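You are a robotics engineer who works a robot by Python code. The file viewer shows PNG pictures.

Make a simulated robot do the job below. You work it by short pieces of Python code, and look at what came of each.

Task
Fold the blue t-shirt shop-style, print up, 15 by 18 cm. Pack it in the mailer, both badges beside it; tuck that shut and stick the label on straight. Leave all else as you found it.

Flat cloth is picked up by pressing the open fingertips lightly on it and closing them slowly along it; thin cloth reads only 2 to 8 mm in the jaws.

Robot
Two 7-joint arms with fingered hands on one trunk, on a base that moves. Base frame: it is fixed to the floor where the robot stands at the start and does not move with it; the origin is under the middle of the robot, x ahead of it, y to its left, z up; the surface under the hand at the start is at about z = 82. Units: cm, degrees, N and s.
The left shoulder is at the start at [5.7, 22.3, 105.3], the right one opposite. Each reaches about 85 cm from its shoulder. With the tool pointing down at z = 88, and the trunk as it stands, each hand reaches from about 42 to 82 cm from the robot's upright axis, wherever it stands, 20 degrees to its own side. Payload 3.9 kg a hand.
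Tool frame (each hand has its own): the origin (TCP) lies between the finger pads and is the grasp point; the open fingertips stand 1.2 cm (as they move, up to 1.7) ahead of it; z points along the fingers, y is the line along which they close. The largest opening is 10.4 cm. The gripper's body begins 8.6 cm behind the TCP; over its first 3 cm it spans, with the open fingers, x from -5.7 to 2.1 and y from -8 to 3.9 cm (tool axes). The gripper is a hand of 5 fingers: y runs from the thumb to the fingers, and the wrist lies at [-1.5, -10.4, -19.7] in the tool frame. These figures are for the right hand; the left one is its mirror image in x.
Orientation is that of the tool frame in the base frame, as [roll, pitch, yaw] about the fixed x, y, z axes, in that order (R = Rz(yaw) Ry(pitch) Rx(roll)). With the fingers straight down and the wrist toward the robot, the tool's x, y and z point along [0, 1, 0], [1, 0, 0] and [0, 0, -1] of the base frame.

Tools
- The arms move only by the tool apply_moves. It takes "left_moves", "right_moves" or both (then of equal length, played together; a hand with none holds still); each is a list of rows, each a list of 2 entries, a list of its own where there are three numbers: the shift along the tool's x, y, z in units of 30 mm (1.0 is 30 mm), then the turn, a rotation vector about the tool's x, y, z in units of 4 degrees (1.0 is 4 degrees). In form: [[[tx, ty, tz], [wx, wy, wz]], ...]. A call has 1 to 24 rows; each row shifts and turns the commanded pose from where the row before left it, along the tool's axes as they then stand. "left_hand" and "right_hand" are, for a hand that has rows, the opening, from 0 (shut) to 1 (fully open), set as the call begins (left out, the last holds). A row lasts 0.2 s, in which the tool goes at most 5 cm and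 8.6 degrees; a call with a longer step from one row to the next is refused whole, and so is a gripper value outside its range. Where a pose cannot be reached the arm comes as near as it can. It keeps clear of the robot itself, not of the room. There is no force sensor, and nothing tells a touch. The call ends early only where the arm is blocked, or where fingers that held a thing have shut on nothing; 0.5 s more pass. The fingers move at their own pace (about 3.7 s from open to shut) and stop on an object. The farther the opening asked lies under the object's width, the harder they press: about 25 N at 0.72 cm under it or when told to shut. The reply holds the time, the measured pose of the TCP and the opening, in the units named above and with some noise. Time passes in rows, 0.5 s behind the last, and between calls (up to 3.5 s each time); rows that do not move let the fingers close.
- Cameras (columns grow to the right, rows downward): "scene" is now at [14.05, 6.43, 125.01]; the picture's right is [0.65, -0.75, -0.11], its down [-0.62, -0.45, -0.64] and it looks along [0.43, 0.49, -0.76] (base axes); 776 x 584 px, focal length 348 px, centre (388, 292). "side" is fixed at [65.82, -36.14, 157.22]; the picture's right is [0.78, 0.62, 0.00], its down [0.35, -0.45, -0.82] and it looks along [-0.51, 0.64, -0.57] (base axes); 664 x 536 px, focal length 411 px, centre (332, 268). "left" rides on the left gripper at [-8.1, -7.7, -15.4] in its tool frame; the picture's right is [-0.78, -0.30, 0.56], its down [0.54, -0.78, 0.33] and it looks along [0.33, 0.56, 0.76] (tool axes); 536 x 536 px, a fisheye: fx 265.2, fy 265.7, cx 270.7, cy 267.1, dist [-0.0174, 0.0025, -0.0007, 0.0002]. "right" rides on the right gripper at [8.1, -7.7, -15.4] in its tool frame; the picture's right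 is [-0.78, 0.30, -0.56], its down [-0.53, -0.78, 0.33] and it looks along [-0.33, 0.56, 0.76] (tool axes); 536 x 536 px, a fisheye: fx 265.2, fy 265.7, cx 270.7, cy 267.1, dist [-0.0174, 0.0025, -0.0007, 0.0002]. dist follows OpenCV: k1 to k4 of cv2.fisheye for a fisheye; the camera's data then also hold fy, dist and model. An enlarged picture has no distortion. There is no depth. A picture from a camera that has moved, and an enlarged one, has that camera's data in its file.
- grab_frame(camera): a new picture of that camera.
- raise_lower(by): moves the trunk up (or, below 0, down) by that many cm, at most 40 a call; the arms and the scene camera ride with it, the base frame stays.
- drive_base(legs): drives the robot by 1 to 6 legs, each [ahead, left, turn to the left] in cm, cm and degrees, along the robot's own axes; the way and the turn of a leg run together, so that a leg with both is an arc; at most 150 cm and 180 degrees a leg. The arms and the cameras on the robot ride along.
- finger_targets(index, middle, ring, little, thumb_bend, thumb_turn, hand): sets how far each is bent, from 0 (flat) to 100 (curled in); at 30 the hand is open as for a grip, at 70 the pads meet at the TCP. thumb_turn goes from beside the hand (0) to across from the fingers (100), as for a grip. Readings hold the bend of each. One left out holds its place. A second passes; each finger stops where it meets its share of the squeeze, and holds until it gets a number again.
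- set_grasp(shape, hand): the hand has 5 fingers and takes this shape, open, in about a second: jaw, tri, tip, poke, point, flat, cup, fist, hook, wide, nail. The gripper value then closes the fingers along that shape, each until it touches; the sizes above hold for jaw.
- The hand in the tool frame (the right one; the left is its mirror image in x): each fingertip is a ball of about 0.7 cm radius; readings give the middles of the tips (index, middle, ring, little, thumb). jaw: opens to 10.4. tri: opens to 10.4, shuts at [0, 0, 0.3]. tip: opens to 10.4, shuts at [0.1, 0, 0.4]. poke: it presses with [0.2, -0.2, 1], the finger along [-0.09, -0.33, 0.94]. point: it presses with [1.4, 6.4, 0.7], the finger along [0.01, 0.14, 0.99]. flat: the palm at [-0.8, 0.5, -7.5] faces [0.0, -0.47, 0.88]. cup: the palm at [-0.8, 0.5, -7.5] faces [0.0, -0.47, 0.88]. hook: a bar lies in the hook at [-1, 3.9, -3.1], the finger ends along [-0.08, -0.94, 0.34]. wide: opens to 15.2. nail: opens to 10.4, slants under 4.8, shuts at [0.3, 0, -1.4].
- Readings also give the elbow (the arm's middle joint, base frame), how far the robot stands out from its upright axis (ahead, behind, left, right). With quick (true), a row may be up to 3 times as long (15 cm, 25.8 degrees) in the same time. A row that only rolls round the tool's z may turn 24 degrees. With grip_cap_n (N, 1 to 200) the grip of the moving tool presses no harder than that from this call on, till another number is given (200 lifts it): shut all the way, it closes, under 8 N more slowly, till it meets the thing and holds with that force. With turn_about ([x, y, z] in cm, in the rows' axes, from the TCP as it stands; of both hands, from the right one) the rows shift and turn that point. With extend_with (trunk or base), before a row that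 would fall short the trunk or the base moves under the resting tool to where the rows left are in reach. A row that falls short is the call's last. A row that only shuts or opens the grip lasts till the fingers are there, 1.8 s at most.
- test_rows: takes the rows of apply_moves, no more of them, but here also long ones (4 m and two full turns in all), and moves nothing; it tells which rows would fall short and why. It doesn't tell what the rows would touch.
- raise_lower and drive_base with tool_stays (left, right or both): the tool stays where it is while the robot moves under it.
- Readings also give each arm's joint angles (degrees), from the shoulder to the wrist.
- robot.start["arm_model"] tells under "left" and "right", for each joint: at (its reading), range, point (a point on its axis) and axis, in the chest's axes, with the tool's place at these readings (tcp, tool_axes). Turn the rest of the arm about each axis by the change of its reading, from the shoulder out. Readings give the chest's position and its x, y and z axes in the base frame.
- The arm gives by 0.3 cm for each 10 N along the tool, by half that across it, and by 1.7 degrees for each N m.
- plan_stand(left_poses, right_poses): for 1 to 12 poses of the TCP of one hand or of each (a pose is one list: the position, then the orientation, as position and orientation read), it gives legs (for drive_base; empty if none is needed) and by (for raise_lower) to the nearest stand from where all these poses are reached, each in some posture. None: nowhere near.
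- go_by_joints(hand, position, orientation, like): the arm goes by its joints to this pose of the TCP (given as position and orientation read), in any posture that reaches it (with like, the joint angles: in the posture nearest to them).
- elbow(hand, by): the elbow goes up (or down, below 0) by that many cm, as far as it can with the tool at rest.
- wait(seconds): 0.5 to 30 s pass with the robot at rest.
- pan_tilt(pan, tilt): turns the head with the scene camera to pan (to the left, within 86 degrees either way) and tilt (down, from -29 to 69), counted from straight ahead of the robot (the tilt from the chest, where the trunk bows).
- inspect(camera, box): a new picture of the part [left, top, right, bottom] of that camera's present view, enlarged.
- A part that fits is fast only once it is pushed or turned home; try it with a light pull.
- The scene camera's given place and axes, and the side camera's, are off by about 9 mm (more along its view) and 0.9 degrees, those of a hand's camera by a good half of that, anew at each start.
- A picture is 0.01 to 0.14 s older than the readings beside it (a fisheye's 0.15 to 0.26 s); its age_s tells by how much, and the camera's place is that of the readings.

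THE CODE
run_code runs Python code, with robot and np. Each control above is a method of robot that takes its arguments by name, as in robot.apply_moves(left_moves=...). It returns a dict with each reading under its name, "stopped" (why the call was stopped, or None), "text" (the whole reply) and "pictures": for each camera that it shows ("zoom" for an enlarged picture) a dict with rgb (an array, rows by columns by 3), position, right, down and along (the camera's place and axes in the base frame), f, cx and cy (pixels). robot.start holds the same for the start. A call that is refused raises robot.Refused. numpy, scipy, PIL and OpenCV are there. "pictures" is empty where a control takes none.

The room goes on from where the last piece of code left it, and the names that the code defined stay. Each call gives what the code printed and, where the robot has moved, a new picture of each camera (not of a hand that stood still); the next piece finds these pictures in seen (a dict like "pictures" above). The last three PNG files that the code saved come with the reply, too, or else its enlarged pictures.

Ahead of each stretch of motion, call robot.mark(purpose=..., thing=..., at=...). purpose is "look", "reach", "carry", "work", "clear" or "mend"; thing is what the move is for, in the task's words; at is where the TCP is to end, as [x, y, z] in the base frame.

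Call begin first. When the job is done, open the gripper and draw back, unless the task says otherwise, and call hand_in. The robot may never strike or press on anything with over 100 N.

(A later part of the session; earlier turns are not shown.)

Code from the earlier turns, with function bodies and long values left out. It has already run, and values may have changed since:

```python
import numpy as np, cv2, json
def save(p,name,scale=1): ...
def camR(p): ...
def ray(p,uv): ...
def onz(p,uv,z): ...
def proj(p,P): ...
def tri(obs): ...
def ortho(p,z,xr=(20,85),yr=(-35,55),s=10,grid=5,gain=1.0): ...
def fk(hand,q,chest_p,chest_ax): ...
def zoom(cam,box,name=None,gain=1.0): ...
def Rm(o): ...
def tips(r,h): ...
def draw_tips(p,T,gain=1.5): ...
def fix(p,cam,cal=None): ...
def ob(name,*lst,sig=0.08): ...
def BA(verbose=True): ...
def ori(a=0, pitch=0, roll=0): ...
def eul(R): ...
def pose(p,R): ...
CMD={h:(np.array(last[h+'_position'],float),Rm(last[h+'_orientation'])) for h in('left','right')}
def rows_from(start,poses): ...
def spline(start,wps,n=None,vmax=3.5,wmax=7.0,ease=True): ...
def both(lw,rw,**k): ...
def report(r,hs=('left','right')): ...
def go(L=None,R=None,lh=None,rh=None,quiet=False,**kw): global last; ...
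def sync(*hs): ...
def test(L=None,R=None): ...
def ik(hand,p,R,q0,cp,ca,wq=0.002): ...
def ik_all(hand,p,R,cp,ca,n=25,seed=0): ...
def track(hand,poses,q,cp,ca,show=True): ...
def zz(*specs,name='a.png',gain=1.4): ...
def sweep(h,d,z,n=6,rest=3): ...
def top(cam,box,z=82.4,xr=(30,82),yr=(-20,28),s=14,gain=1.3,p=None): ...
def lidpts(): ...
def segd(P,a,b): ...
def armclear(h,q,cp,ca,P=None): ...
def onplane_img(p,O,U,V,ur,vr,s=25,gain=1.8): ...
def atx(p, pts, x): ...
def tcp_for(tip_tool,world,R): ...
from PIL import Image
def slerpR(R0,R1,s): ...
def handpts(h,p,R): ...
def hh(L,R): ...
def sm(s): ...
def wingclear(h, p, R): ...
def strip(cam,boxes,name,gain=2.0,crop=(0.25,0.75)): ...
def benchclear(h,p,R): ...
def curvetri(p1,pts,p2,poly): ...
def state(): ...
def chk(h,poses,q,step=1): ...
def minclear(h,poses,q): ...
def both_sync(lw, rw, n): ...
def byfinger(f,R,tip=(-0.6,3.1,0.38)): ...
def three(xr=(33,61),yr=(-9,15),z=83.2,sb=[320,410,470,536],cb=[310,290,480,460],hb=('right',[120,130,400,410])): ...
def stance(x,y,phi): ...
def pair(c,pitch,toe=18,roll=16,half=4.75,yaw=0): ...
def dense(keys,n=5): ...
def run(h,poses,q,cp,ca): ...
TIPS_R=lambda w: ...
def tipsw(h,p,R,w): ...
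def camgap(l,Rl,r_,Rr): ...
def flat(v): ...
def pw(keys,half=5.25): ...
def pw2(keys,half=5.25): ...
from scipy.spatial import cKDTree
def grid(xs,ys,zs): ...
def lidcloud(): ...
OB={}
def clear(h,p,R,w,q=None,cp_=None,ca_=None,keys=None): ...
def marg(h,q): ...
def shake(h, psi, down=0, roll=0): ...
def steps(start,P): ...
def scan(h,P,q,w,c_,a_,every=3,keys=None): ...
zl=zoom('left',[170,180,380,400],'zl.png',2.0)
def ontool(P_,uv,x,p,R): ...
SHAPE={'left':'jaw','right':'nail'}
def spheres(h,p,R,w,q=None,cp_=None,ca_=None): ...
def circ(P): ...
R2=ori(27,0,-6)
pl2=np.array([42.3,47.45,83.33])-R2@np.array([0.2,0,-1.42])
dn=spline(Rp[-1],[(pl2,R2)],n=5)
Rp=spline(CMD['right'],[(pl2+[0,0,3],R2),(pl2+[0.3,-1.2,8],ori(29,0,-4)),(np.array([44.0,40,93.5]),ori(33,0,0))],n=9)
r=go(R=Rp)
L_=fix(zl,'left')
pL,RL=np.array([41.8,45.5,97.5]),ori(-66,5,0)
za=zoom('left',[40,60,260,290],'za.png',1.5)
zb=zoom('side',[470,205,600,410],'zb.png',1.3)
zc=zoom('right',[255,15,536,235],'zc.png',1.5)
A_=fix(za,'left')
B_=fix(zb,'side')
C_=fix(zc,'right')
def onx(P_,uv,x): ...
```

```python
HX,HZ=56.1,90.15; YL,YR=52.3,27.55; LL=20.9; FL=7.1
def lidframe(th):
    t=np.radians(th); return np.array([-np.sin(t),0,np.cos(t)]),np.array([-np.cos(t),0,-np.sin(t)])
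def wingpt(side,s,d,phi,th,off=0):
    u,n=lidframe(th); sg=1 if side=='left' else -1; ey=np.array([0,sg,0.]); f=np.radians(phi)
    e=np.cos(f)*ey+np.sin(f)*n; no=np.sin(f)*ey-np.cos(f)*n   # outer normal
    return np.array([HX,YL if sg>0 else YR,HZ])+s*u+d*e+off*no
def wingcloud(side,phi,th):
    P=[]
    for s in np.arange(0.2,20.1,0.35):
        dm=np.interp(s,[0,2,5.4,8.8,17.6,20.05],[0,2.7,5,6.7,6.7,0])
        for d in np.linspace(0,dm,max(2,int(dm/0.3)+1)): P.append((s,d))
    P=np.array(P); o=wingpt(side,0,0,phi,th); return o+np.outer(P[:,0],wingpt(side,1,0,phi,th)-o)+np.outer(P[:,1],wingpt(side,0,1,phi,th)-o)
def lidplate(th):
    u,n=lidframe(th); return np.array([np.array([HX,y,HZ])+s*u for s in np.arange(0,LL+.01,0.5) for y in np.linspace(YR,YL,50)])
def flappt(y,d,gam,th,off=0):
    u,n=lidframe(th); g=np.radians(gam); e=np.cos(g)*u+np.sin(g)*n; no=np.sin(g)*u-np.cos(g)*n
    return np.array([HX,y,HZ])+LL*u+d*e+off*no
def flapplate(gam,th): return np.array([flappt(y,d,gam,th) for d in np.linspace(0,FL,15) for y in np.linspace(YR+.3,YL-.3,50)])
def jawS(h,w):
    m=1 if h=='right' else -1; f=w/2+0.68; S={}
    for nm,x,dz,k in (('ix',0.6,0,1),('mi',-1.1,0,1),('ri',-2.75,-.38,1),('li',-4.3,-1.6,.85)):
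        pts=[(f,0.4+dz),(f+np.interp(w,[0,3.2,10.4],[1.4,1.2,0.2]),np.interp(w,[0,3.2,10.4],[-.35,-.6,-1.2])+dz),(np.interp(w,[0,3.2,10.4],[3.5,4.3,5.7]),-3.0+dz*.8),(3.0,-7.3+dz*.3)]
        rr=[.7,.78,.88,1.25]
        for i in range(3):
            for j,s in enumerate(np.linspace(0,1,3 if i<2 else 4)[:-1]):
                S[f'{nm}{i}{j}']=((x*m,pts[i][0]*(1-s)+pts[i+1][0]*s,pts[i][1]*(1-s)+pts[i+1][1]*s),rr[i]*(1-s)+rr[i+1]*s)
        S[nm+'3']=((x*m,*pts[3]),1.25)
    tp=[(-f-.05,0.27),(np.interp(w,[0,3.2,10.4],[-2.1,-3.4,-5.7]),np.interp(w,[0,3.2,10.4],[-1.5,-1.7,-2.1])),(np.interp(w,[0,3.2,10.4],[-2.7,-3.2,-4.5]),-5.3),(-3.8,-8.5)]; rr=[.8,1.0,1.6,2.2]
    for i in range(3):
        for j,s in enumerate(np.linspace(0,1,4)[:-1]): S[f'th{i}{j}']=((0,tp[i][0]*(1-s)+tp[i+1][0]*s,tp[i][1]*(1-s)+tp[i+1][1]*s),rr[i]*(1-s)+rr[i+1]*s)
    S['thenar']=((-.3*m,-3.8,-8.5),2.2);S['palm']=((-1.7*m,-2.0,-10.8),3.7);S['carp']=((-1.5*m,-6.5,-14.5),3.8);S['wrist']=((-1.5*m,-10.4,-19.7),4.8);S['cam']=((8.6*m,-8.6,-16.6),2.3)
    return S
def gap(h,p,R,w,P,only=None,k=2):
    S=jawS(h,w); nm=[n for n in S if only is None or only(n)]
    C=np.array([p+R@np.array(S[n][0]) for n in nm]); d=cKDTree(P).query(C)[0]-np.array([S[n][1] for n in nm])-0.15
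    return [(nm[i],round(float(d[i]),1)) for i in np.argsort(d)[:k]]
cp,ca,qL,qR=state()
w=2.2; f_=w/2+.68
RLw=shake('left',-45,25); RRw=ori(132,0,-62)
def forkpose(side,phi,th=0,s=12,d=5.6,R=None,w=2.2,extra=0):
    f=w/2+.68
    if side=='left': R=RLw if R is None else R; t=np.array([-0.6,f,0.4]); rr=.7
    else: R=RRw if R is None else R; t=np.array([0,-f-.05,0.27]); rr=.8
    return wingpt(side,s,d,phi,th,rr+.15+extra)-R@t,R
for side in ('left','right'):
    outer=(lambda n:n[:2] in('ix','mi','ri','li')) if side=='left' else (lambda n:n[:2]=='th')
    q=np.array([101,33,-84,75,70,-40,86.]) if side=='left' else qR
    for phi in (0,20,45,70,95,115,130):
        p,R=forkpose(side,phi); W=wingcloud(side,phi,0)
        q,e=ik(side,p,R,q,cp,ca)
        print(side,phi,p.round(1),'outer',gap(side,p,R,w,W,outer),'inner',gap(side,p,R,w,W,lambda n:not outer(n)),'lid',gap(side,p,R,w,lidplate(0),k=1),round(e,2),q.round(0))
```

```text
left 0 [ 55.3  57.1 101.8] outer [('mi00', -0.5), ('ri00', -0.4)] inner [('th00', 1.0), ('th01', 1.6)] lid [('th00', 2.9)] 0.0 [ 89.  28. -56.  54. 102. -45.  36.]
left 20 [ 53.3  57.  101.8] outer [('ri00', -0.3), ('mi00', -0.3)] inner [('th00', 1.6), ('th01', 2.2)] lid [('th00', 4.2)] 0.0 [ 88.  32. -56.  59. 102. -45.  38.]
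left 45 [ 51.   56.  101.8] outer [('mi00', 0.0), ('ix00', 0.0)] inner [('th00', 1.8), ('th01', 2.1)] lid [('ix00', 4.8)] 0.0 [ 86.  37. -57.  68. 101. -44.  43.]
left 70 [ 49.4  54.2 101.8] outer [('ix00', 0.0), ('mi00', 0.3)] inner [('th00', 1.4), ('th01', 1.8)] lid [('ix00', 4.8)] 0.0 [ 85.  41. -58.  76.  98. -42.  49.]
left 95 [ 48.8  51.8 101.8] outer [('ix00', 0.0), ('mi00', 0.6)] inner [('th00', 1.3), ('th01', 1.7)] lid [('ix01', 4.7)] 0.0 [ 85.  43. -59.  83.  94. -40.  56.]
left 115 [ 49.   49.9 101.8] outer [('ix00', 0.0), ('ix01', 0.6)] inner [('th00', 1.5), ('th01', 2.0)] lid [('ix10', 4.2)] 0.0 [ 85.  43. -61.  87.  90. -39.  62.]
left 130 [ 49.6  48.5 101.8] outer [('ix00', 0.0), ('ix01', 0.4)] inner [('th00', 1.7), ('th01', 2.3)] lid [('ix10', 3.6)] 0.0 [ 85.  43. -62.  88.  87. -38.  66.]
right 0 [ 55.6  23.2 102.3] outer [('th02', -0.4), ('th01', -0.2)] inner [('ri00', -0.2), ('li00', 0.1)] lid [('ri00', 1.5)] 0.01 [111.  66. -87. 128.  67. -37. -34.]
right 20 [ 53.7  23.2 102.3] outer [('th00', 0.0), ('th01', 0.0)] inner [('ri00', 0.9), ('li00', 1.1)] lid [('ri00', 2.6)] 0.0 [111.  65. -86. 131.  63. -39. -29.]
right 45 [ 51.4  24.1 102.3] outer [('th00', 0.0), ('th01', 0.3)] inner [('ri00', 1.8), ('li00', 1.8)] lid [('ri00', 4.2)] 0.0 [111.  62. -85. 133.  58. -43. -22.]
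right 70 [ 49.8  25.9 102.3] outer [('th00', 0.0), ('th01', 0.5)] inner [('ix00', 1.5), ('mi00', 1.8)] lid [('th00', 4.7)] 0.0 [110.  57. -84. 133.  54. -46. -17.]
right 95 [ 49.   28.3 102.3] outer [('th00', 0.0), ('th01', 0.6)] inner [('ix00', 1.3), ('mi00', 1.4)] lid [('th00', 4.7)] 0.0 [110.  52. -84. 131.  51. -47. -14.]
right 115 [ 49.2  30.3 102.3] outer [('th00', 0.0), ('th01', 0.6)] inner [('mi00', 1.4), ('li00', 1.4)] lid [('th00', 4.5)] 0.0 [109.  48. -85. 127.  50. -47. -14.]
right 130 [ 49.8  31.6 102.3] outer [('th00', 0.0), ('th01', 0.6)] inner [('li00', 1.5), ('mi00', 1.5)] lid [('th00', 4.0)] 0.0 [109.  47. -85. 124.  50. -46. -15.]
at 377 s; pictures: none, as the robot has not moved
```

```python
RRw=ori(132,0,-70)
tests={'Rapp':('right',(50,23.5,103),RRw),'Rw0':('right',(55.6,23,102),RRw),'Rw60':('right',(50,25,102),RRw),
 'Rpress':('right',(41,34,93),ori(70,10,0)),'Rlab':('right',(70.8,22.5,89.7),ori(35,60,0)),'Rput':('right',(41,38,93),ori(35,60,0)),'Rput2':('right',(44,37,93),ori(50,60,0)),
 'Lw0':('left',(55.5,57.3,101.8),RLw),'Lw130':('left',(49.6,48.5,101.8),RLw),'Lflap':('left',(40,42,109),ori(10,75,0)),'Lflap2':('left',(36,42,96),ori(10,65,0)),'Lpress':('left',(48,41,92),ori(-10,25,0))}
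for ph in (41.7,30,20):
    c_,a_=stance(6.1,-0.23,ph); print(ph)
    for k,(h,p,R) in tests.items():
        q0=np.array([100,40,-80,100,60,-60,20.]) if h=='right' else np.array([88,35,-60,70,100,-45,20.])
        q,e=ik(h,np.array(p,float),R,q0,c_,a_)
        print('   ',k,round(e,2),q.round(0),marg(h,q),fk(h,q,c_,a_)[2][3].round(0),fk(h,q,c_,a_)[2][5].round(0))
```

```text
41.7
    Rapp 0.0 [105.  64. -82. 140.  43. -44. -16.] 4 [ 56. -24. 107.] [ 44.   4. 111.]
    Rw0 0.0 [104.  69. -85. 132.  50. -33. -28.] 12 [ 55. -26. 107.] [ 49.   3. 110.]
    Rw60 0.0 [104.  61. -83. 138.  39. -44. -13.] 6 [ 57. -22. 107.] [ 44.   5. 110.]
    Rpress 0.0 [ 97.  27. -77. 118.  52. -79.  63.] 26 [ 56.  -2. 105.] [ 38.  21. 111.]
    Rlab 0.0 [ 66.  57. -76. 113. -34. -63. 101.] 31 [ 55. -21.  95.] [53.  8. 91.]
    Rput 0.0 [  79.    5.  -95.  112.  -30. -114.   85.] 1 [49.  7. 94.] [24. 24. 94.]
    Rput2 0.0 [ 71.  21. -86. 121. -33. -88.  82.] 23 [52. -2. 90.] [31. 19. 94.]
    Lw0 0.0 [ 90.  27. -58.  52. 105. -45.  34.] 50 [  9.  50. 102.] [ 35.  63. 109.]
    Lw130 0.0 [ 84.  42. -61.  88.  86. -38.  66.] 56 [  0.  52. 100.] [ 29.  54. 109.]
    Lflap 0.0 [ 39.  20. -13. 130.  27. -37.  12.] 14 [ 1. 39. 79.] [ 18.  40. 104.]
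    Lflap2 0.0 [ 17.  26.  -9. 133.  36. -29.   1.] 11 [-10.  34.  76.] [14. 40. 95.]
    Lpress 0.0 [ 85.  39. -70. 100.  72. -41.   9.] 44 [ 2. 52. 99.] [ 31.  46. 105.]
30
    Rapp 0.0 [107.  48. -86. 131.  43. -39. -16.] 13 [ 54. -25. 109.] [ 44.   4. 111.]
    Rw0 0.0 [109.  52. -91. 123.  50. -27. -27.] 21 [ 53. -27. 109.] [ 49.   3. 110.]
    Rw60 0.0 [106.  45. -87. 129.  39. -39. -14.] 15 [ 54. -23. 108.] [ 44.   5. 110.]
    Rpress 0.0 [ 98.  13. -79. 107.  53. -74.  57.] 36 [ 53.  -5. 105.] [ 38.  21. 111.]
    Rlab 0.0 [ 63.  38. -69. 103. -34. -53.  91.] 41 [ 51. -22.  90.] [53.  8. 91.]
    Rput 0.0 [  81.   -6.  -97.  103.  -26. -106.   89.] 9 [46.  4. 95.] [24. 24. 94.]
    Rput2 0.0 [ 71.  10. -86. 113. -32. -79.  82.] 31 [49. -5. 90.] [31. 19. 94.]
    Lw0 0.0 [ 85.  49. -58.  69. 103. -41.  44.] 61 [  7.  54. 101.] [ 35.  63. 109.]
    Lw130 0.0 [ 79.  61. -57. 100.  85. -36.  73.] 44 [ -0.  54. 101.] [ 29.  54. 109.]
    Lflap 0.0 [ 29.  23.   5. 139.  31. -42.   9.] 5 [ 4. 39. 78.] [ 18.  40. 104.]
    Lflap2 0.0 [  3.  22.  12. 141.  44. -32.  -9.] 3 [-8. 32. 75.] [14. 40. 95.]
    Lpress 0.0 [ 79.  57. -64. 111.  69. -41.  16.] 33 [  2.  54. 100.] [ 31.  46. 105.]
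20
    Rapp 0.0 [109.  35. -89. 123.  44. -32. -18.] 21 [ 51. -26. 110.] [ 44.   4. 111.]
    Rw0 0.0 [114.  37. -98. 114.  50. -19. -24.] 30 [ 50. -27. 112.] [ 49.   3. 110.]
    Rw60 0.0 [108.  32. -89. 121.  41. -32. -16.] 23 [ 51. -24. 109.] [ 44.   5. 110.]
    Rpress 0.0 [ 98.   1. -79.  99.  55. -69.  51.] 24 [ 50.  -7. 105.] [ 38.  21. 111.]
    Rlab 0.0 [ 62.  23. -65.  93. -36. -45.  85.] 46 [ 47. -21.  87.] [53.  8. 91.]
    Rput 0.0 [ 81. -15. -98.  97. -25. -99.  90.] 8 [43.  1. 95.] [24. 24. 94.]
    Rput2 0.0 [ 70.  -0. -87. 105. -32. -72.  82.] 23 [45. -7. 90.] [31. 19. 94.]
    Lw0 0.0 [ 81.  67. -58.  79. 107. -37.  47.] 57 [  7.  55. 102.] [ 35.  63. 109.]
    Lw130 0.0 [ 80.  80. -62. 107.  89. -29.  75.] 37 [ -1.  55. 104.] [ 29.  54. 109.]
    Lflap 1.03 [ 83.  96. -79. 143. -44. -43. 125.] 1 [ -9.  53. 106.] [ 19.  41. 104.]
    Lflap2 1.03 [ 65. 100. -91. 143. -69. -52. 138.] 1 [-11.  52. 108.] [14. 41. 94.]
    Lpress 0.0 [ 76.  75. -63. 119.  68. -37.  21.] 25 [  2.  55. 102.] [ 31.  46. 105.]
at 377 s; pictures: none, as the robot has not moved
```

```python
RRw=ori(134,0,-60); RLw=shake('left',-45,22)
SW=13.0
OUT={'left':(lambda n:n[:2] in('ix','mi','ri','li')),'right':(lambda n:n[:2]=='th')}
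WF={'left':2.4,'right':3.6}
def fork(side,phi,th=0,s=SW,d=5.5,R=None,back=0):
    ex=0
    for _ in range(3):
        p,R_=forkpose(side,phi,th,s,d,R,WF[side],ex); ex-=gap(side,p,R_,WF[side],wingcloud(side,phi,th),OUT[side],k=1)[0][1]
    return forkpose(side,phi,th,s,d,R,WF[side],ex+back)
for side in ('left','right'):
    q=np.array([101,33,-84,75,70,-40,86.]) if side=='left' else qR
    for phi in (0,20,45,70,95,125):
        p,R=fork(side,phi); W=wingcloud(side,phi,0); q,e=ik(side,p,R,q,cp,ca)
        print(side,phi,p.round(1),gap(side,p,R,WF[side],W,OUT[side],k=1),'inner',gap(side,p,R,WF[side],W,lambda n:not OUT[side](n)),'lid',gap(side,p,R,WF[side],lidplate(0),k=1),round(e,2),q.round(0))
pL0,_=fork('left',0);pR0,_=fork('right',0)
LW=[(np.array([32,60.5,100.5]),slerpR(CMD['left'][1],RLw,0.5)),(np.array([47.5,61.5,104]),RLw),(pL0+[-0.3,0.9,0],RLw)]
RW=[(np.array([45.5,32,98.0]),ori(65,0,-15)),(np.array([48,24.5,102.5]),ori(112,0,-45)),(np.array([52,21.8,103.5]),RRw),(pR0+[0,-0.8,0],RRw)]
Lp=spline(CMD['left'],LW,n=22);Rp=spline(CMD['right'],RW,n=22)
print(steps(CMD['left'],Lp),steps(CMD['right'],Rp),hh(Lp,Rp).min())
ALL0=np.vstack([wingcloud('left',0,0),wingcloud('right',0,0),lidplate(0),flapplate(0,0),OB['box']])
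for h,P,q,w in (('left',Lp,qL,6.0),('right',Rp,qR,7.0)):
    for i,(p,R) in enumerate(P):
        q,e=ik(h,p,R,q,cp,ca)
        if i%3==0 or i>15: print(h,i,p.round(1),gap(h,p,R,w,ALL0),round(e,2),q.round(0))
```

```text
left 0 [ 56.3  56.9 102.7] [('ri00', -0.0)] inner [('th00', 0.0), ('th01', 0.7)] lid [('th00', 2.3)] 0.0 [ 89.  25. -54.  51. 103. -45.  35.]
left 20 [ 53.8  57.1 102.7] [('ri00', -0.0)] inner [('th00', 1.2), ('th01', 1.7)] lid [('th00', 3.8)] 0.0 [ 87.  30. -54.  58. 103. -45.  37.]
left 45 [ 51.1  55.9 102.7] [('mi00', 0.0)] inner [('th00', 2.0), ('th01', 2.3)] lid [('ix00', 4.7)] 0.0 [ 85.  36. -55.  68. 102. -43.  43.]
left 70 [ 49.5  54.1 102.7] [('ix00', 0.0)] inner [('th00', 1.6), ('th01', 1.9)] lid [('ix00', 4.7)] 0.0 [ 84.  40. -56.  76.  99. -41.  49.]
left 95 [ 48.8  51.8 102.7] [('ix00', 0.0)] inner [('th00', 1.4), ('th01', 1.8)] lid [('ix01', 4.6)] 0.0 [ 83.  43. -57.  83.  95. -39.  56.]
left 125 [ 49.4  48.9 102.7] [('ix00', 0.0)] inner [('th00', 1.7), ('th01', 2.2)] lid [('ix10', 3.8)] 0.0 [ 84.  43. -59.  88.  89. -37.  64.]
right 0 [ 55.6  23.7 103.3] [('th10', 0.0)] inner [('ri00', 0.4), ('li00', 0.6)] lid [('ri00', 0.8)] 0.01 [105.  64. -77. 125.  76. -41. -42.]
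right 20 [ 53.2  23.7 103.3] [('th02', -0.0)] inner [('ri00', 2.2), ('li00', 2.3)] lid [('ri00', 2.9)] 0.0 [105.  63. -76. 129.  71. -43. -36.]
right 45 [ 51.   24.6 103.3] [('th00', 0.0)] inner [('ri00', 3.2), ('li00', 3.2)] lid [('th00', 4.6)] 0.0 [105.  60. -76. 131.  66. -46. -29.]
right 70 [ 49.3  26.4 103.3] [('th00', 0.0)] inner [('ix00', 2.8), ('mi00', 3.1)] lid [('th00', 4.6)] 0.0 [105.  55. -76. 131.  62. -49. -24.]
right 95 [ 48.6  28.7 103.3] [('th00', 0.0)] inner [('ix00', 2.6), ('mi00', 2.7)] lid [('th00', 4.6)] 0.0 [105.  50. -76. 128.  59. -50. -22.]
right 125 [ 49.1  31.6 103.3] [('th00', 0.0)] inner [('mi00', 2.8), ('li00', 2.8)] lid [('th00', 4.1)] 0.0 [105.  46. -77. 123.  58. -50. -22.]
(np.float64(2.9), np.float64(6.5)) (np.float64(1.8), np.float64(6.6)) 13.2
left 0 [20.7 56.1 97.6] [('ri00', 11.4), ('ri01', 11.5)] 0.0 [102.  66. -74.  83. 127. -89. -59.]
left 3 [23.5 57.7 98.4] [('mi00', 10.6), ('ri00', 10.7)] 0.0 [102.  62. -74.  74. 131. -87. -52.]
left 6 [27.9 59.6 99.5] [('ix00', 10.5), ('mi00', 10.6)] 0.0 [101.  56. -74.  63. 136. -83. -40.]
left 9 [ 32.7  60.6 100.7] [('th00', 11.5), ('ix00', 12.1)] 0.0 [100.  52. -75.  57. 139. -74. -26.]
left 12 [ 38.   61.1 102.3] [('th00', 11.4), ('th01', 11.9)] 0.0 [ 99.  49. -76.  57. 141. -63. -10.]
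left 15 [ 44.   61.5 103.8] [('ix00', 9.0), ('ix01', 9.3)] 0.0 [100.  46. -80.  58. 140. -48.  10.]
left 16 [ 46.2  61.5 104. ] [('ix00', 7.3), ('ix01', 7.7)] 0.0 [101.  44. -83.  59. 140. -43.  17.]
left 17 [ 48.7  61.3 104. ] [('ix00', 5.5), ('ix01', 6.0)] 0.0 [102.  41. -84.  56. 139. -40.  21.]
left 18 [ 51.3  60.3 103.6] [('ix00', 3.0), ('mi00', 3.6)] 0.0 [102.  36. -84.  53. 139. -39.  22.]
left 19 [ 53.6  59.1 103.2] [('ix00', 1.5), ('mi00', 1.9)] 0.0 [101.  33. -85.  51. 138. -37.  22.]
left 20 [ 55.1  58.2 102.9] [('mi00', 1.6), ('ix00', 1.7)] 0.0 [101.  31. -85.  50. 138. -36.  22.]
left 21 [ 56.   57.8 102.7] [('th00', 1.6), ('ri00', 1.9)] 0.0 [101.  29. -85.  48. 138. -36.  23.]
right 0 [44.1 39.5 93.8] [('li20', 4.5), ('li11', 4.6)] 0.0 [106.   8. -84.  89.  59. -96.  84.]
right 3 [44.7 36.  95.7] [('li20', 4.3), ('li11', 4.3)] 0.0 [109.  14. -83.  98.  62. -95.  72.]
right 6 [45.5 31.9 98.1] [('li10', 4.5), ('li01', 4.5)] 0.0 [112.  22. -82. 106.  66. -92.  54.]
right 9 [ 46.3  28.8 100. ] [('li00', 5.1), ('li01', 5.3)] 0.0 [115.  29. -81. 117.  63. -87.  39.]
right 12 [ 47.1  26.2 101.6] [('li00', 6.1), ('li01', 6.6)] 0.0 [116.  38. -81. 126.  63. -79.  22.]
right 15 [ 48.4  23.9 102.8] [('th00', 4.7), ('th01', 5.1)] 0.0 [115.  50. -80. 132.  63. -67.   1.]
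right 16 [ 49.2  23.  103.1] [('th00', 3.8), ('th01', 4.2)] 0.0 [113.  55. -79. 134.  64. -60.  -7.]
right 17 [ 50.2  22.2 103.4] [('th00', 2.7), ('th01', 3.2)] 0.0 [112.  61. -79. 135.  66. -53. -17.]
right 18 [ 51.5  21.8 103.5] [('th00', 1.6), ('th01', 2.2)] 0.0 [110.  66. -80. 134.  70. -45. -29.]
right 19 [ 52.9  22.  103.5] [('th00', 0.8), ('th01', 1.3)] 0.0 [110.  67. -80. 131.  73. -42. -36.]
right 20 [ 54.6  22.6 103.4] [('th00', 1.1), ('th01', 1.1)] 0.0 [109.  67. -81. 128.  76. -40. -40.]
right 21 [ 55.6  22.9 103.3] [('ri00', 1.5), ('th02', 1.6)] 0.0 [109.  66. -81. 126.  77. -39. -43.]
at 377 s; pictures: none, as the robot has not moved
```

```python
robot.mark(purpose='reach',thing='mailer',at=(pR0+[0,-0.8,0]).round(1).tolist())
RW=[(np.array([45.5,32,98.0]),ori(65,0,-15)),(np.array([48.2,24.3,102.5]),ori(112,0,-45)),(np.array([52.3,21.3,103.5]),RRw),(pR0+[0,-0.8,0],RRw)]
Lp=spline(CMD['left'],LW,n=20);Rp=spline(CMD['right'],RW,n=20)
print(steps(CMD['left'],Lp),steps(CMD['right'],Rp))
t=robot.test_rows(left_moves=rows_from(CMD['left'],Lp),right_moves=rows_from(CMD['right'],Rp)); print(t['text'])
assert 'every row' in t['text']
r=robot.set_grasp(shape='jaw',hand='right'); last=r; SHAPE['right']='jaw'
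r=go(L=Lp,R=Rp,lh=0.56,rh=0.68,grip_cap_n=8)
```

```text
(np.float64(3.1), np.float64(7.2)) (np.float64(2.0), np.float64(7.3))
every row is in reach
left fingertips at the last pose, as now bent (base frame): [[57.9, 59.0, 103.1], [57.5, 59.5, 101.6], [56.8, 60.2, 100.1], [55.8, 61.6, 99.2], [54.4, 56.0, 102.6]]
right fingertips at the last pose, as now bent (base frame): [[52.5, 24.3, 103.9], [53.3, 20.2, 106.4], [53.5, 20.0, 108.2], [53.6, 19.9, 109.6], [56.9, 19.8, 103.9]]
t 383.5 stopped: None
  left [ 55.95  57.88 102.74] err [-0.05  0.09 -0.  ] [-0. -0. -0.] open 5.64 bend [48.0, 48.0, 48.0, 47.0, 50.0, 100.0] elbow [8.0, 50.3, 106.1] q [100.9, 29.4, -84.1, 48.8, 136.5, -36.2, 23.4]
     tips [[58.93, 59.99, 103.13], [58.41, 60.48, 101.56], [57.74, 61.03, 100.12], [56.9, 62.52, 99.25], [53.55, 55.08, 102.66]]
  right [ 55.57  23.02 103.3 ] err [-0.05  0.11  0.01] [ 0.1  0.1 -0.1] open 7.08 bend [43.0, 43.0, 43.0, 42.0, 43.0, 99.0] elbow [55.7, -25.1, 107.6] q [107.8, 66.1, -79.6, 125.8, 76.8, -40.0, -42.3]
     tips [[52.77, 26.17, 102.66], [53.25, 26.62, 104.03], [53.65, 27.15, 105.73], [53.21, 26.98, 107.7], [58.7, 20.11, 103.16]]
at 383 s; pictures: scene, right, left, side
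```

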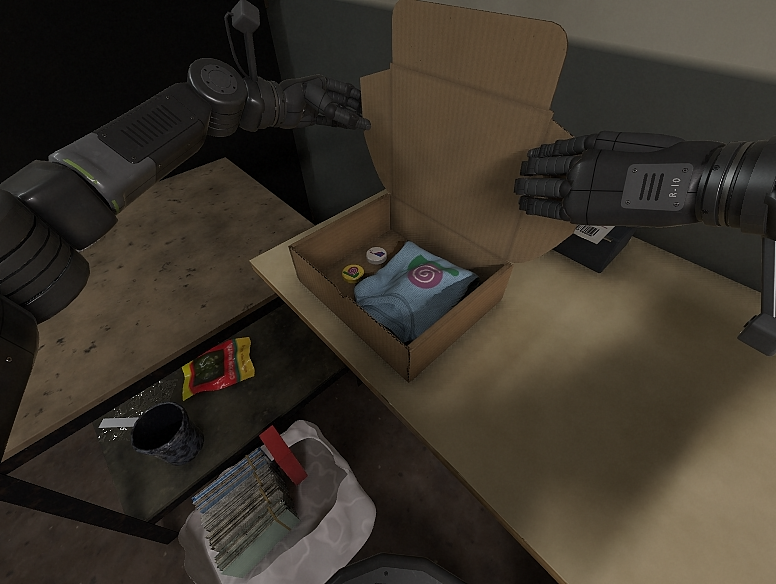

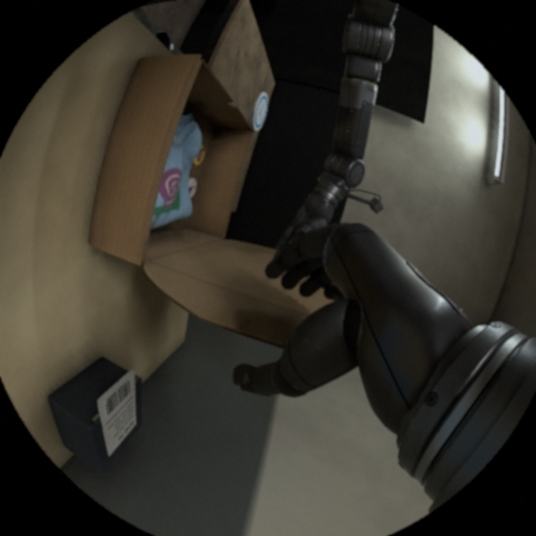

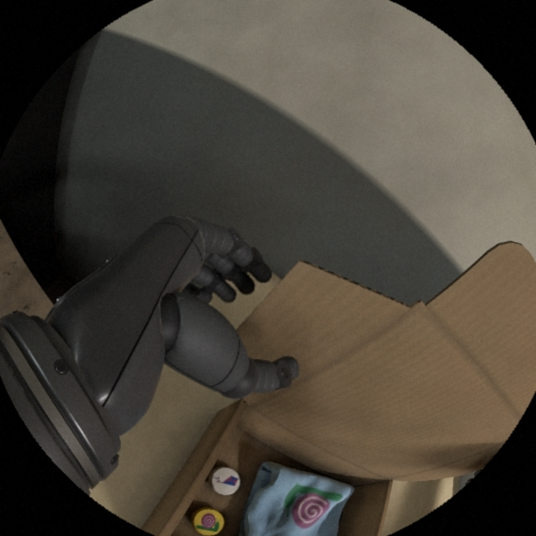

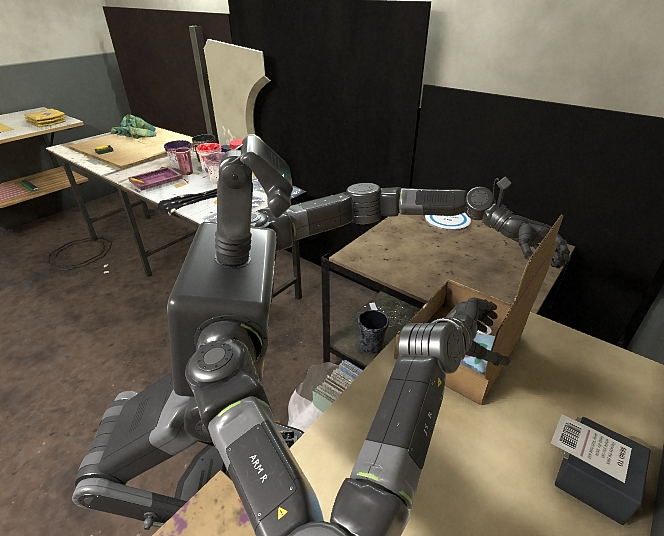

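```python
robot.mark(purpose='work',thing='mailer',at=fork('right',125)[0].round(1).tolist())
phis=[4,12,21,31,40]
Lp=spline(CMD['left'],[fork('left',0)],n=5)+[fork('left',f) for f in phis]
Rp=spline(CMD['right'],[fork('right',0)],n=5)+[fork('right',f) for f in phis]
r=go(L=Lp,R=Rp,lh=0.235,rh=0.34)
zs=zoom('scene',[270,0,640,390],'zs.png',1.5)
```

```text
t 386.6 stopped: None
  left [ 51.48  56.32 102.75] err [-0.06  0.1   0.01] [-0. -0. -0.] open 2.25 bend [60.0, 61.0, 61.0, 61.0, 62.0, 100.0] elbow [2.0, 52.1, 106.8] q [103.1, 40.2, -89.0, 66.4, 135.0, -30.0, 29.8]
     tips [[53.28, 57.25, 103.18], [52.77, 57.75, 101.57], [52.1, 58.38, 100.21], [51.12, 59.82, 99.19], [50.32, 54.7, 102.62]]
  right [ 51.3   24.47 103.3 ] err [-0.07  0.09  0.01] [ 0.1  0.1 -0.1] open 3.54 bend [57.0, 56.0, 56.0, 57.0, 57.0, 100.0] elbow [56.6, -22.4, 108.0] q [107.8, 61.1, -78.3, 130.8, 67.0, -44.6, -29.1]
     tips [[49.64, 26.32, 102.64], [50.19, 26.85, 104.05], [50.59, 27.35, 105.68], [50.23, 27.14, 107.55], [53.24, 22.77, 103.17]]
at 387 s; pictures: scene, right, left, side, zs.png
```

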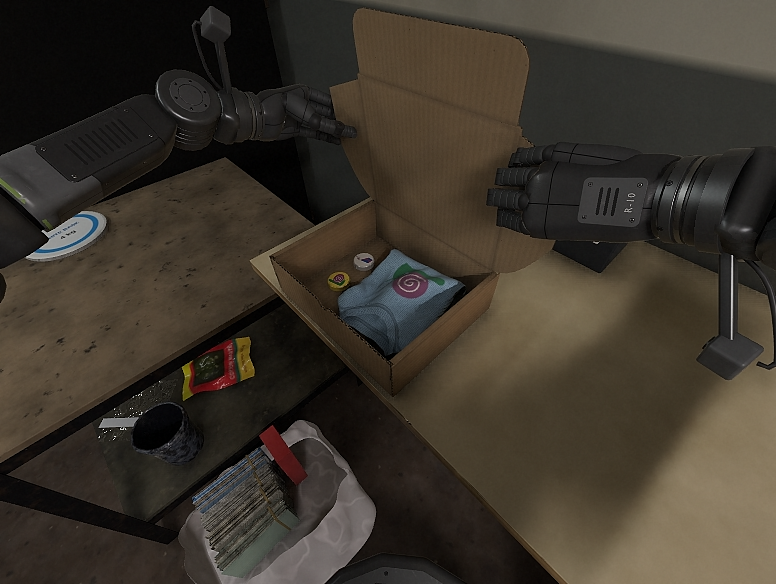

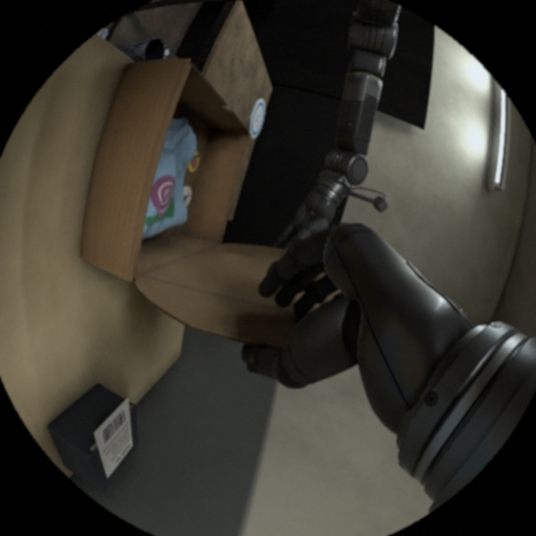

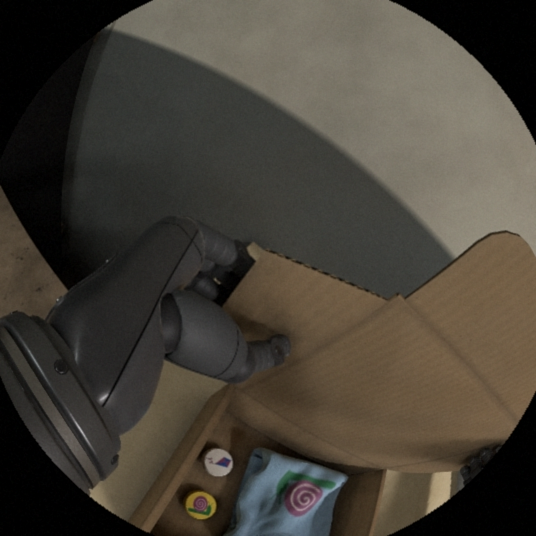

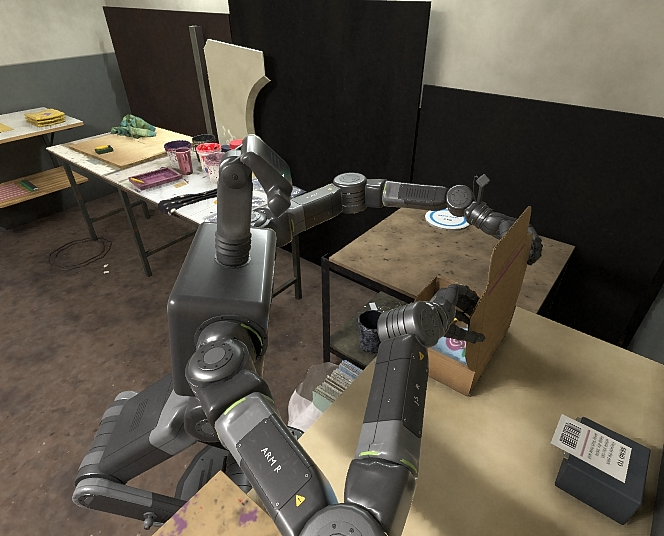

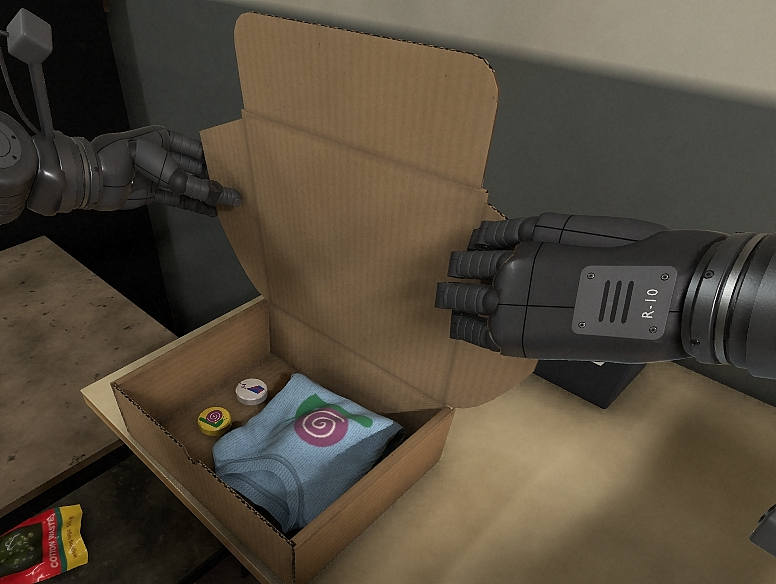

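```python
zb=zoom('side',[400,190,560,410],'zb.png',1.3)
za=zoom('left',[160,200,430,480],'za.png',1.6)
zc=zoom('right',[70,40,330,390],'zc.png',1.6)
```

```text
at 387 s; pictures: zb.png, za.png, zc.png
```

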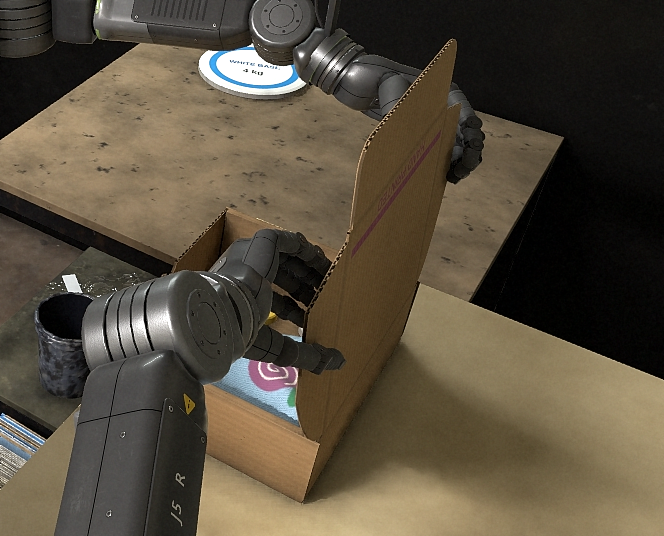

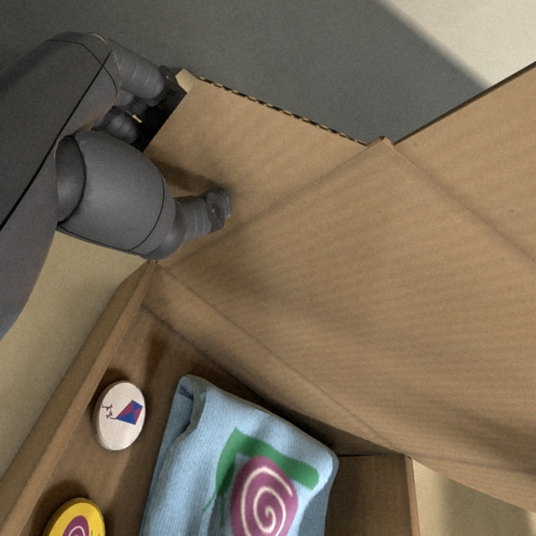

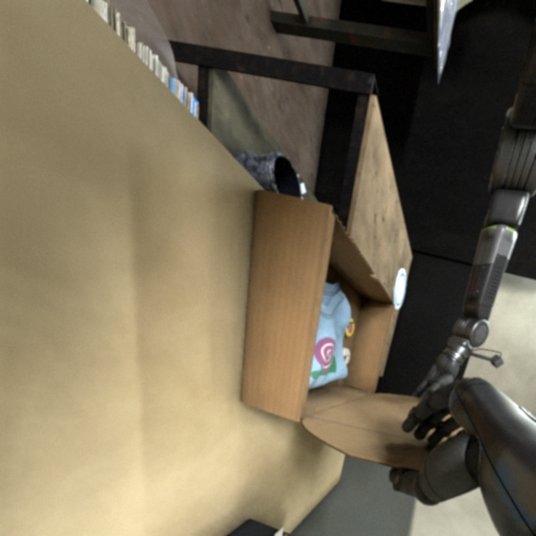

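```python
A_=fix(za,'left');B_=fix(zb,'side');C_=fix(zc,'right');S_=fix(zs,'scene')
def T_(*o):
    p,e=tri(list(o)); return p.round(2),e.round(2)
print('box back right bottom',T_((B_,(303,501)),(C_,(242,402)),(S_,(440,461))))
print('box front right top',T_((C_,(332,206)),(S_,(294,541))))
print('box front left top',T_((B_,(227,209)),(S_,(111,384))))
print('hinge R',T_((B_,(319,441)),(C_,(302,421)),(S_,(452,408)),(A_,(411,457))))
print('hinge L',T_((A_,(157,262)),(S_,(268,300))))
print('lid corner L',T_((A_,(385,138)),(S_,(245,110))))
print('lid corner R',T_((B_,(350,232)),(S_,(487,190))))
print('wing tip L',T_((A_,(199,77)),(S_,(201,131)),(B_,(458,105))))
print('wing tip R',[onz(B_,(307,310),z).round(1) for z in (107.7,)])
print('wing low R',T_((C_,(383,465)),(B_,(300,385))))
```

```text
box back right bottom (array([53.19, 26.67, 82.57]), array([0.1 , 0.08, 0.05]))
box front right top (array([31.9 , 26.6 , 90.39]), array([0.34, 0.34]))
box front left top (array([31.48, 53.24, 90.02]), array([0.1, 0.1]))
hinge R (array([53.11, 26.97, 90.24]), array([0.04, 0.1 , 0.02, 0.07]))
hinge L (array([52.8 , 53.17, 90.16]), array([0.13, 0.13]))
lid corner L (array([ 50.75,  52.27, 110.96]), array([0., 0.]))
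lid corner R (array([ 50.84,  27.97, 111.01]), array([0., 0.]))
wing tip L (array([ 50.47,  59.17, 107.79]), array([0.2 , 0.1 , 0.28]))
wing tip R [array([ 50.8,  21.6, 107.7])]
wing low R (array([ 51.81,  20.53, 101.8 ]), array([0.24, 0.24]))
at 387 s; pictures: none, as the robot has not moved
```

```python
cp,ca,qL,qR=state()
def WL(k): return shake('left',-45+30*k,22)
def WR(k): return ori(134-28*k,0,-60)
Lp=spline(CMD['left'],[(np.array([51.25,56.9,102.7]),WL(0))],n=4)
Rp=spline(CMD['right'],[(np.array([51.4,23.15,103.3]),WR(0))],n=4)
for k in np.linspace(0,1,11)[1:]:
    f=np.radians(8+62*k); kk=min(1,k*1.25)
    Lp.append((np.array([51.25-0.2*k,52.3+4.65*np.cos(f),102.7]),WL(kk)))
    Rp.append((np.array([51.4-0.2*k,27.55-4.45*np.cos(f),103.3]),WR(kk)))
for h,P,q in (('left',Lp,qL),('right',Rp,qR)):
    for i,(p,R) in enumerate(P):
        q,e=ik(h,p,R,q,cp,ca)
    print(h,p.round(1),round(e,2),q.round(0),gap(h,p,R,0.3,lidplate(3)))
print(hh(Lp,Rp).min(),steps(CMD['left'],Lp))
t=robot.test_rows(left_moves=rows_from(CMD['left'],Lp),right_moves=rows_from(CMD['right'],Rp)); print(t['text'])
assert 'every row' in t['text']
robot.mark(purpose='work',thing='mailer',at=Rp[-1][0].round(1).tolist())
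r=go(L=Lp,R=Rp,lh=0,rh=0,grip_cap_n=12)
zs=zoom('scene',[270,0,640,390],'zs.png',1.5)
```

```text
left [ 51.   53.9 102.7] 2.16 [ 138.   30. -146.   94.  163.   21.   46.] [('ix00', 3.4), ('th00', 3.5)]
right [ 51.2  26.  103.3] 0.0 [110.  41. -80. 132.  43. -81.   7.] [('ri00', 2.1), ('li00', 2.3)]
19.8 (np.float64(0.5), np.float64(3.8))
every row is in reach
left fingertips at the last pose, as now bent (base frame): [[52.0, 55.6, 103.1], [51.4, 55.8, 101.5], [50.4, 56.1, 100.1], [48.8, 56.8, 99.2], [50.7, 52.0, 102.6]]
right fingertips at the last pose, as now bent (base frame): [[50.5, 28.5, 102.6], [51.4, 28.7, 104.0], [51.9, 28.9, 105.7], [51.5, 29.0, 107.5], [52.1, 23.8, 103.1]]
t 391.6 stopped: None
  left [ 50.84  54.17 102.75] err [-0.21  0.28  0.05] [ 0.1 -0.1  0.3] open 0.36 bend [71.0, 71.0, 67.0, 64.0, 66.0, 100.0] elbow [4.3, 49.0, 92.5] q [70.4, 30.9, -39.1, 96.8, 31.5, -58.6, 104.4]
     tips [[51.48, 54.35, 103.19], [50.84, 54.62, 101.57], [50.18, 55.63, 100.19], [48.67, 56.64, 99.24], [50.79, 53.15, 102.75]]
  right [ 51.14  26.07 103.45] err [-0.06  0.04  0.15] [ 0.3 -0.  -0.1] open 0.24 bend [72.0, 72.0, 61.0, 70.0, 64.0, 100.0] elbow [57.5, -11.8, 110.9] q [111.8, 41.8, -81.6, 132.0, 42.8, -80.1, 8.4]
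     tips [[51.06, 25.99, 102.79], [51.76, 26.4, 104.38], [51.9, 28.23, 105.9], [51.99, 27.13, 107.8], [51.66, 24.75, 103.35]]
at 392 s; pictures: scene, right, left, side, zs.png
```

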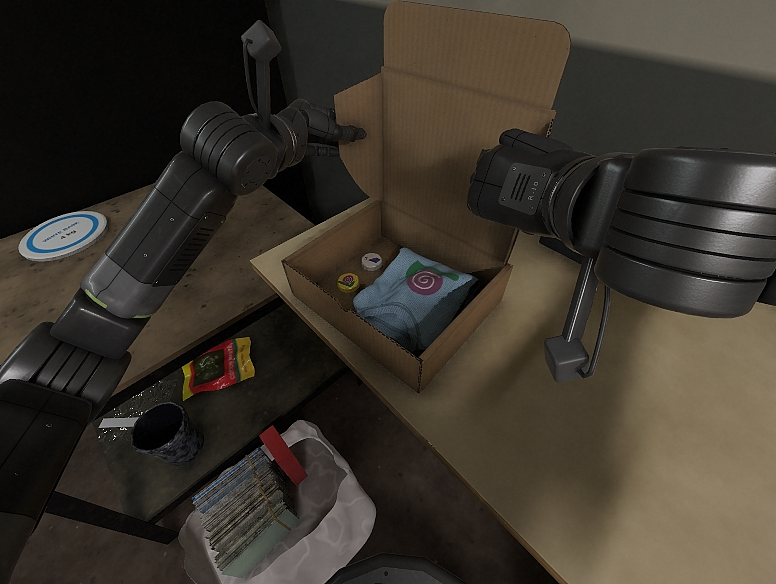

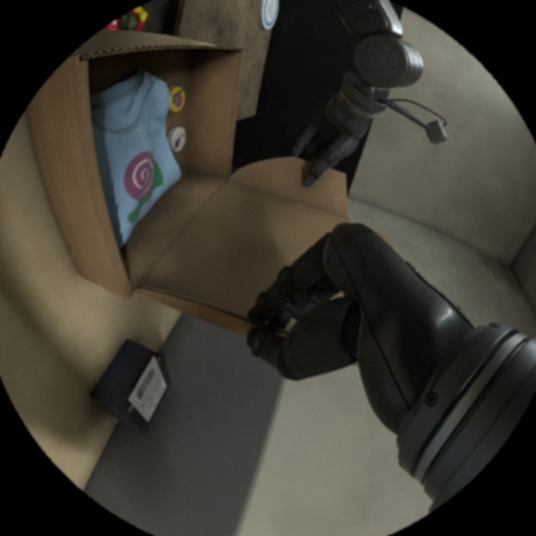

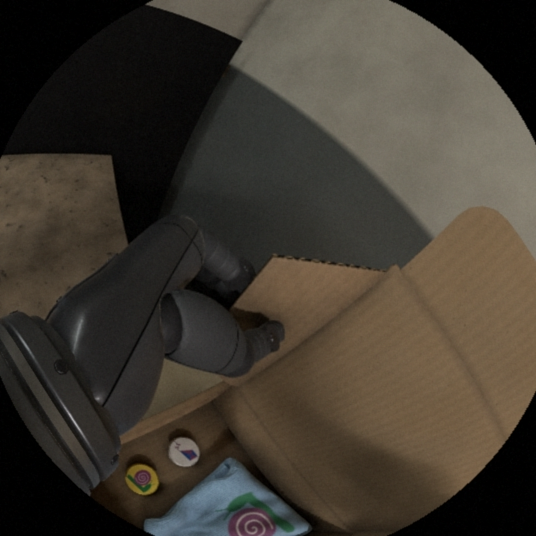

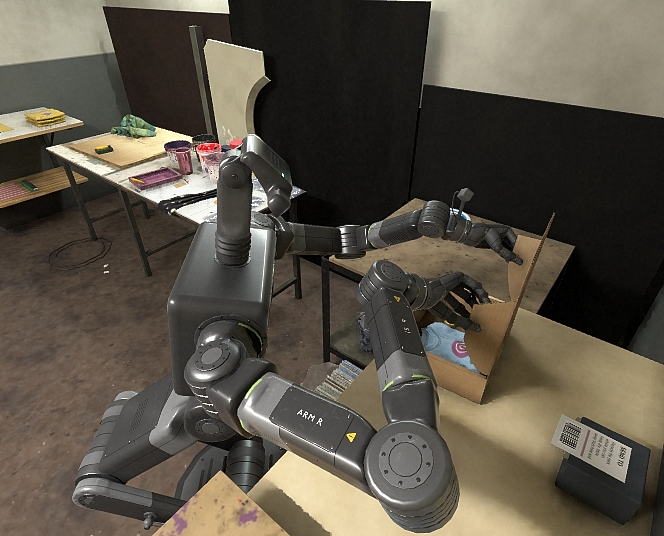

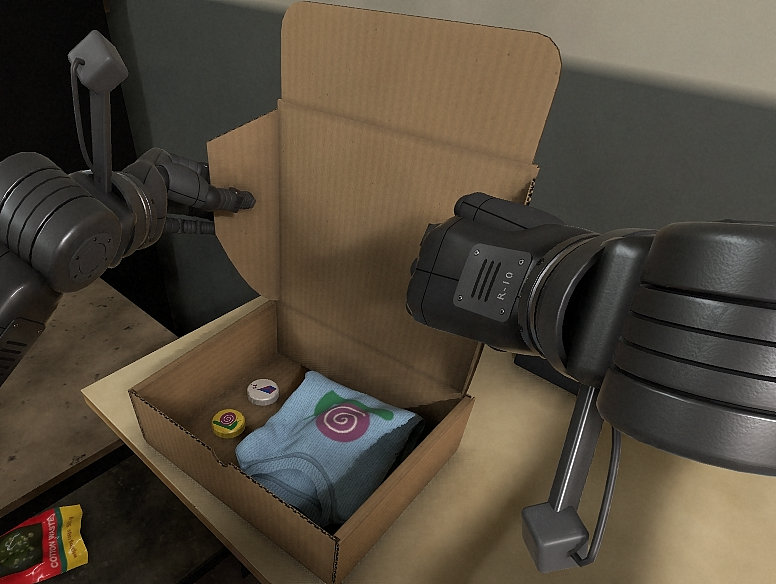

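```python
zb=zoom('side',[400,190,580,410],'zb.png',1.3)
za=zoom('left',[170,180,500,520],'za.png',1.6)
zc=zoom('right',[10,20,370,380],'zc.png',1.6)
```

```text
at 392 s; pictures: zb.png, za.png, zc.png
```

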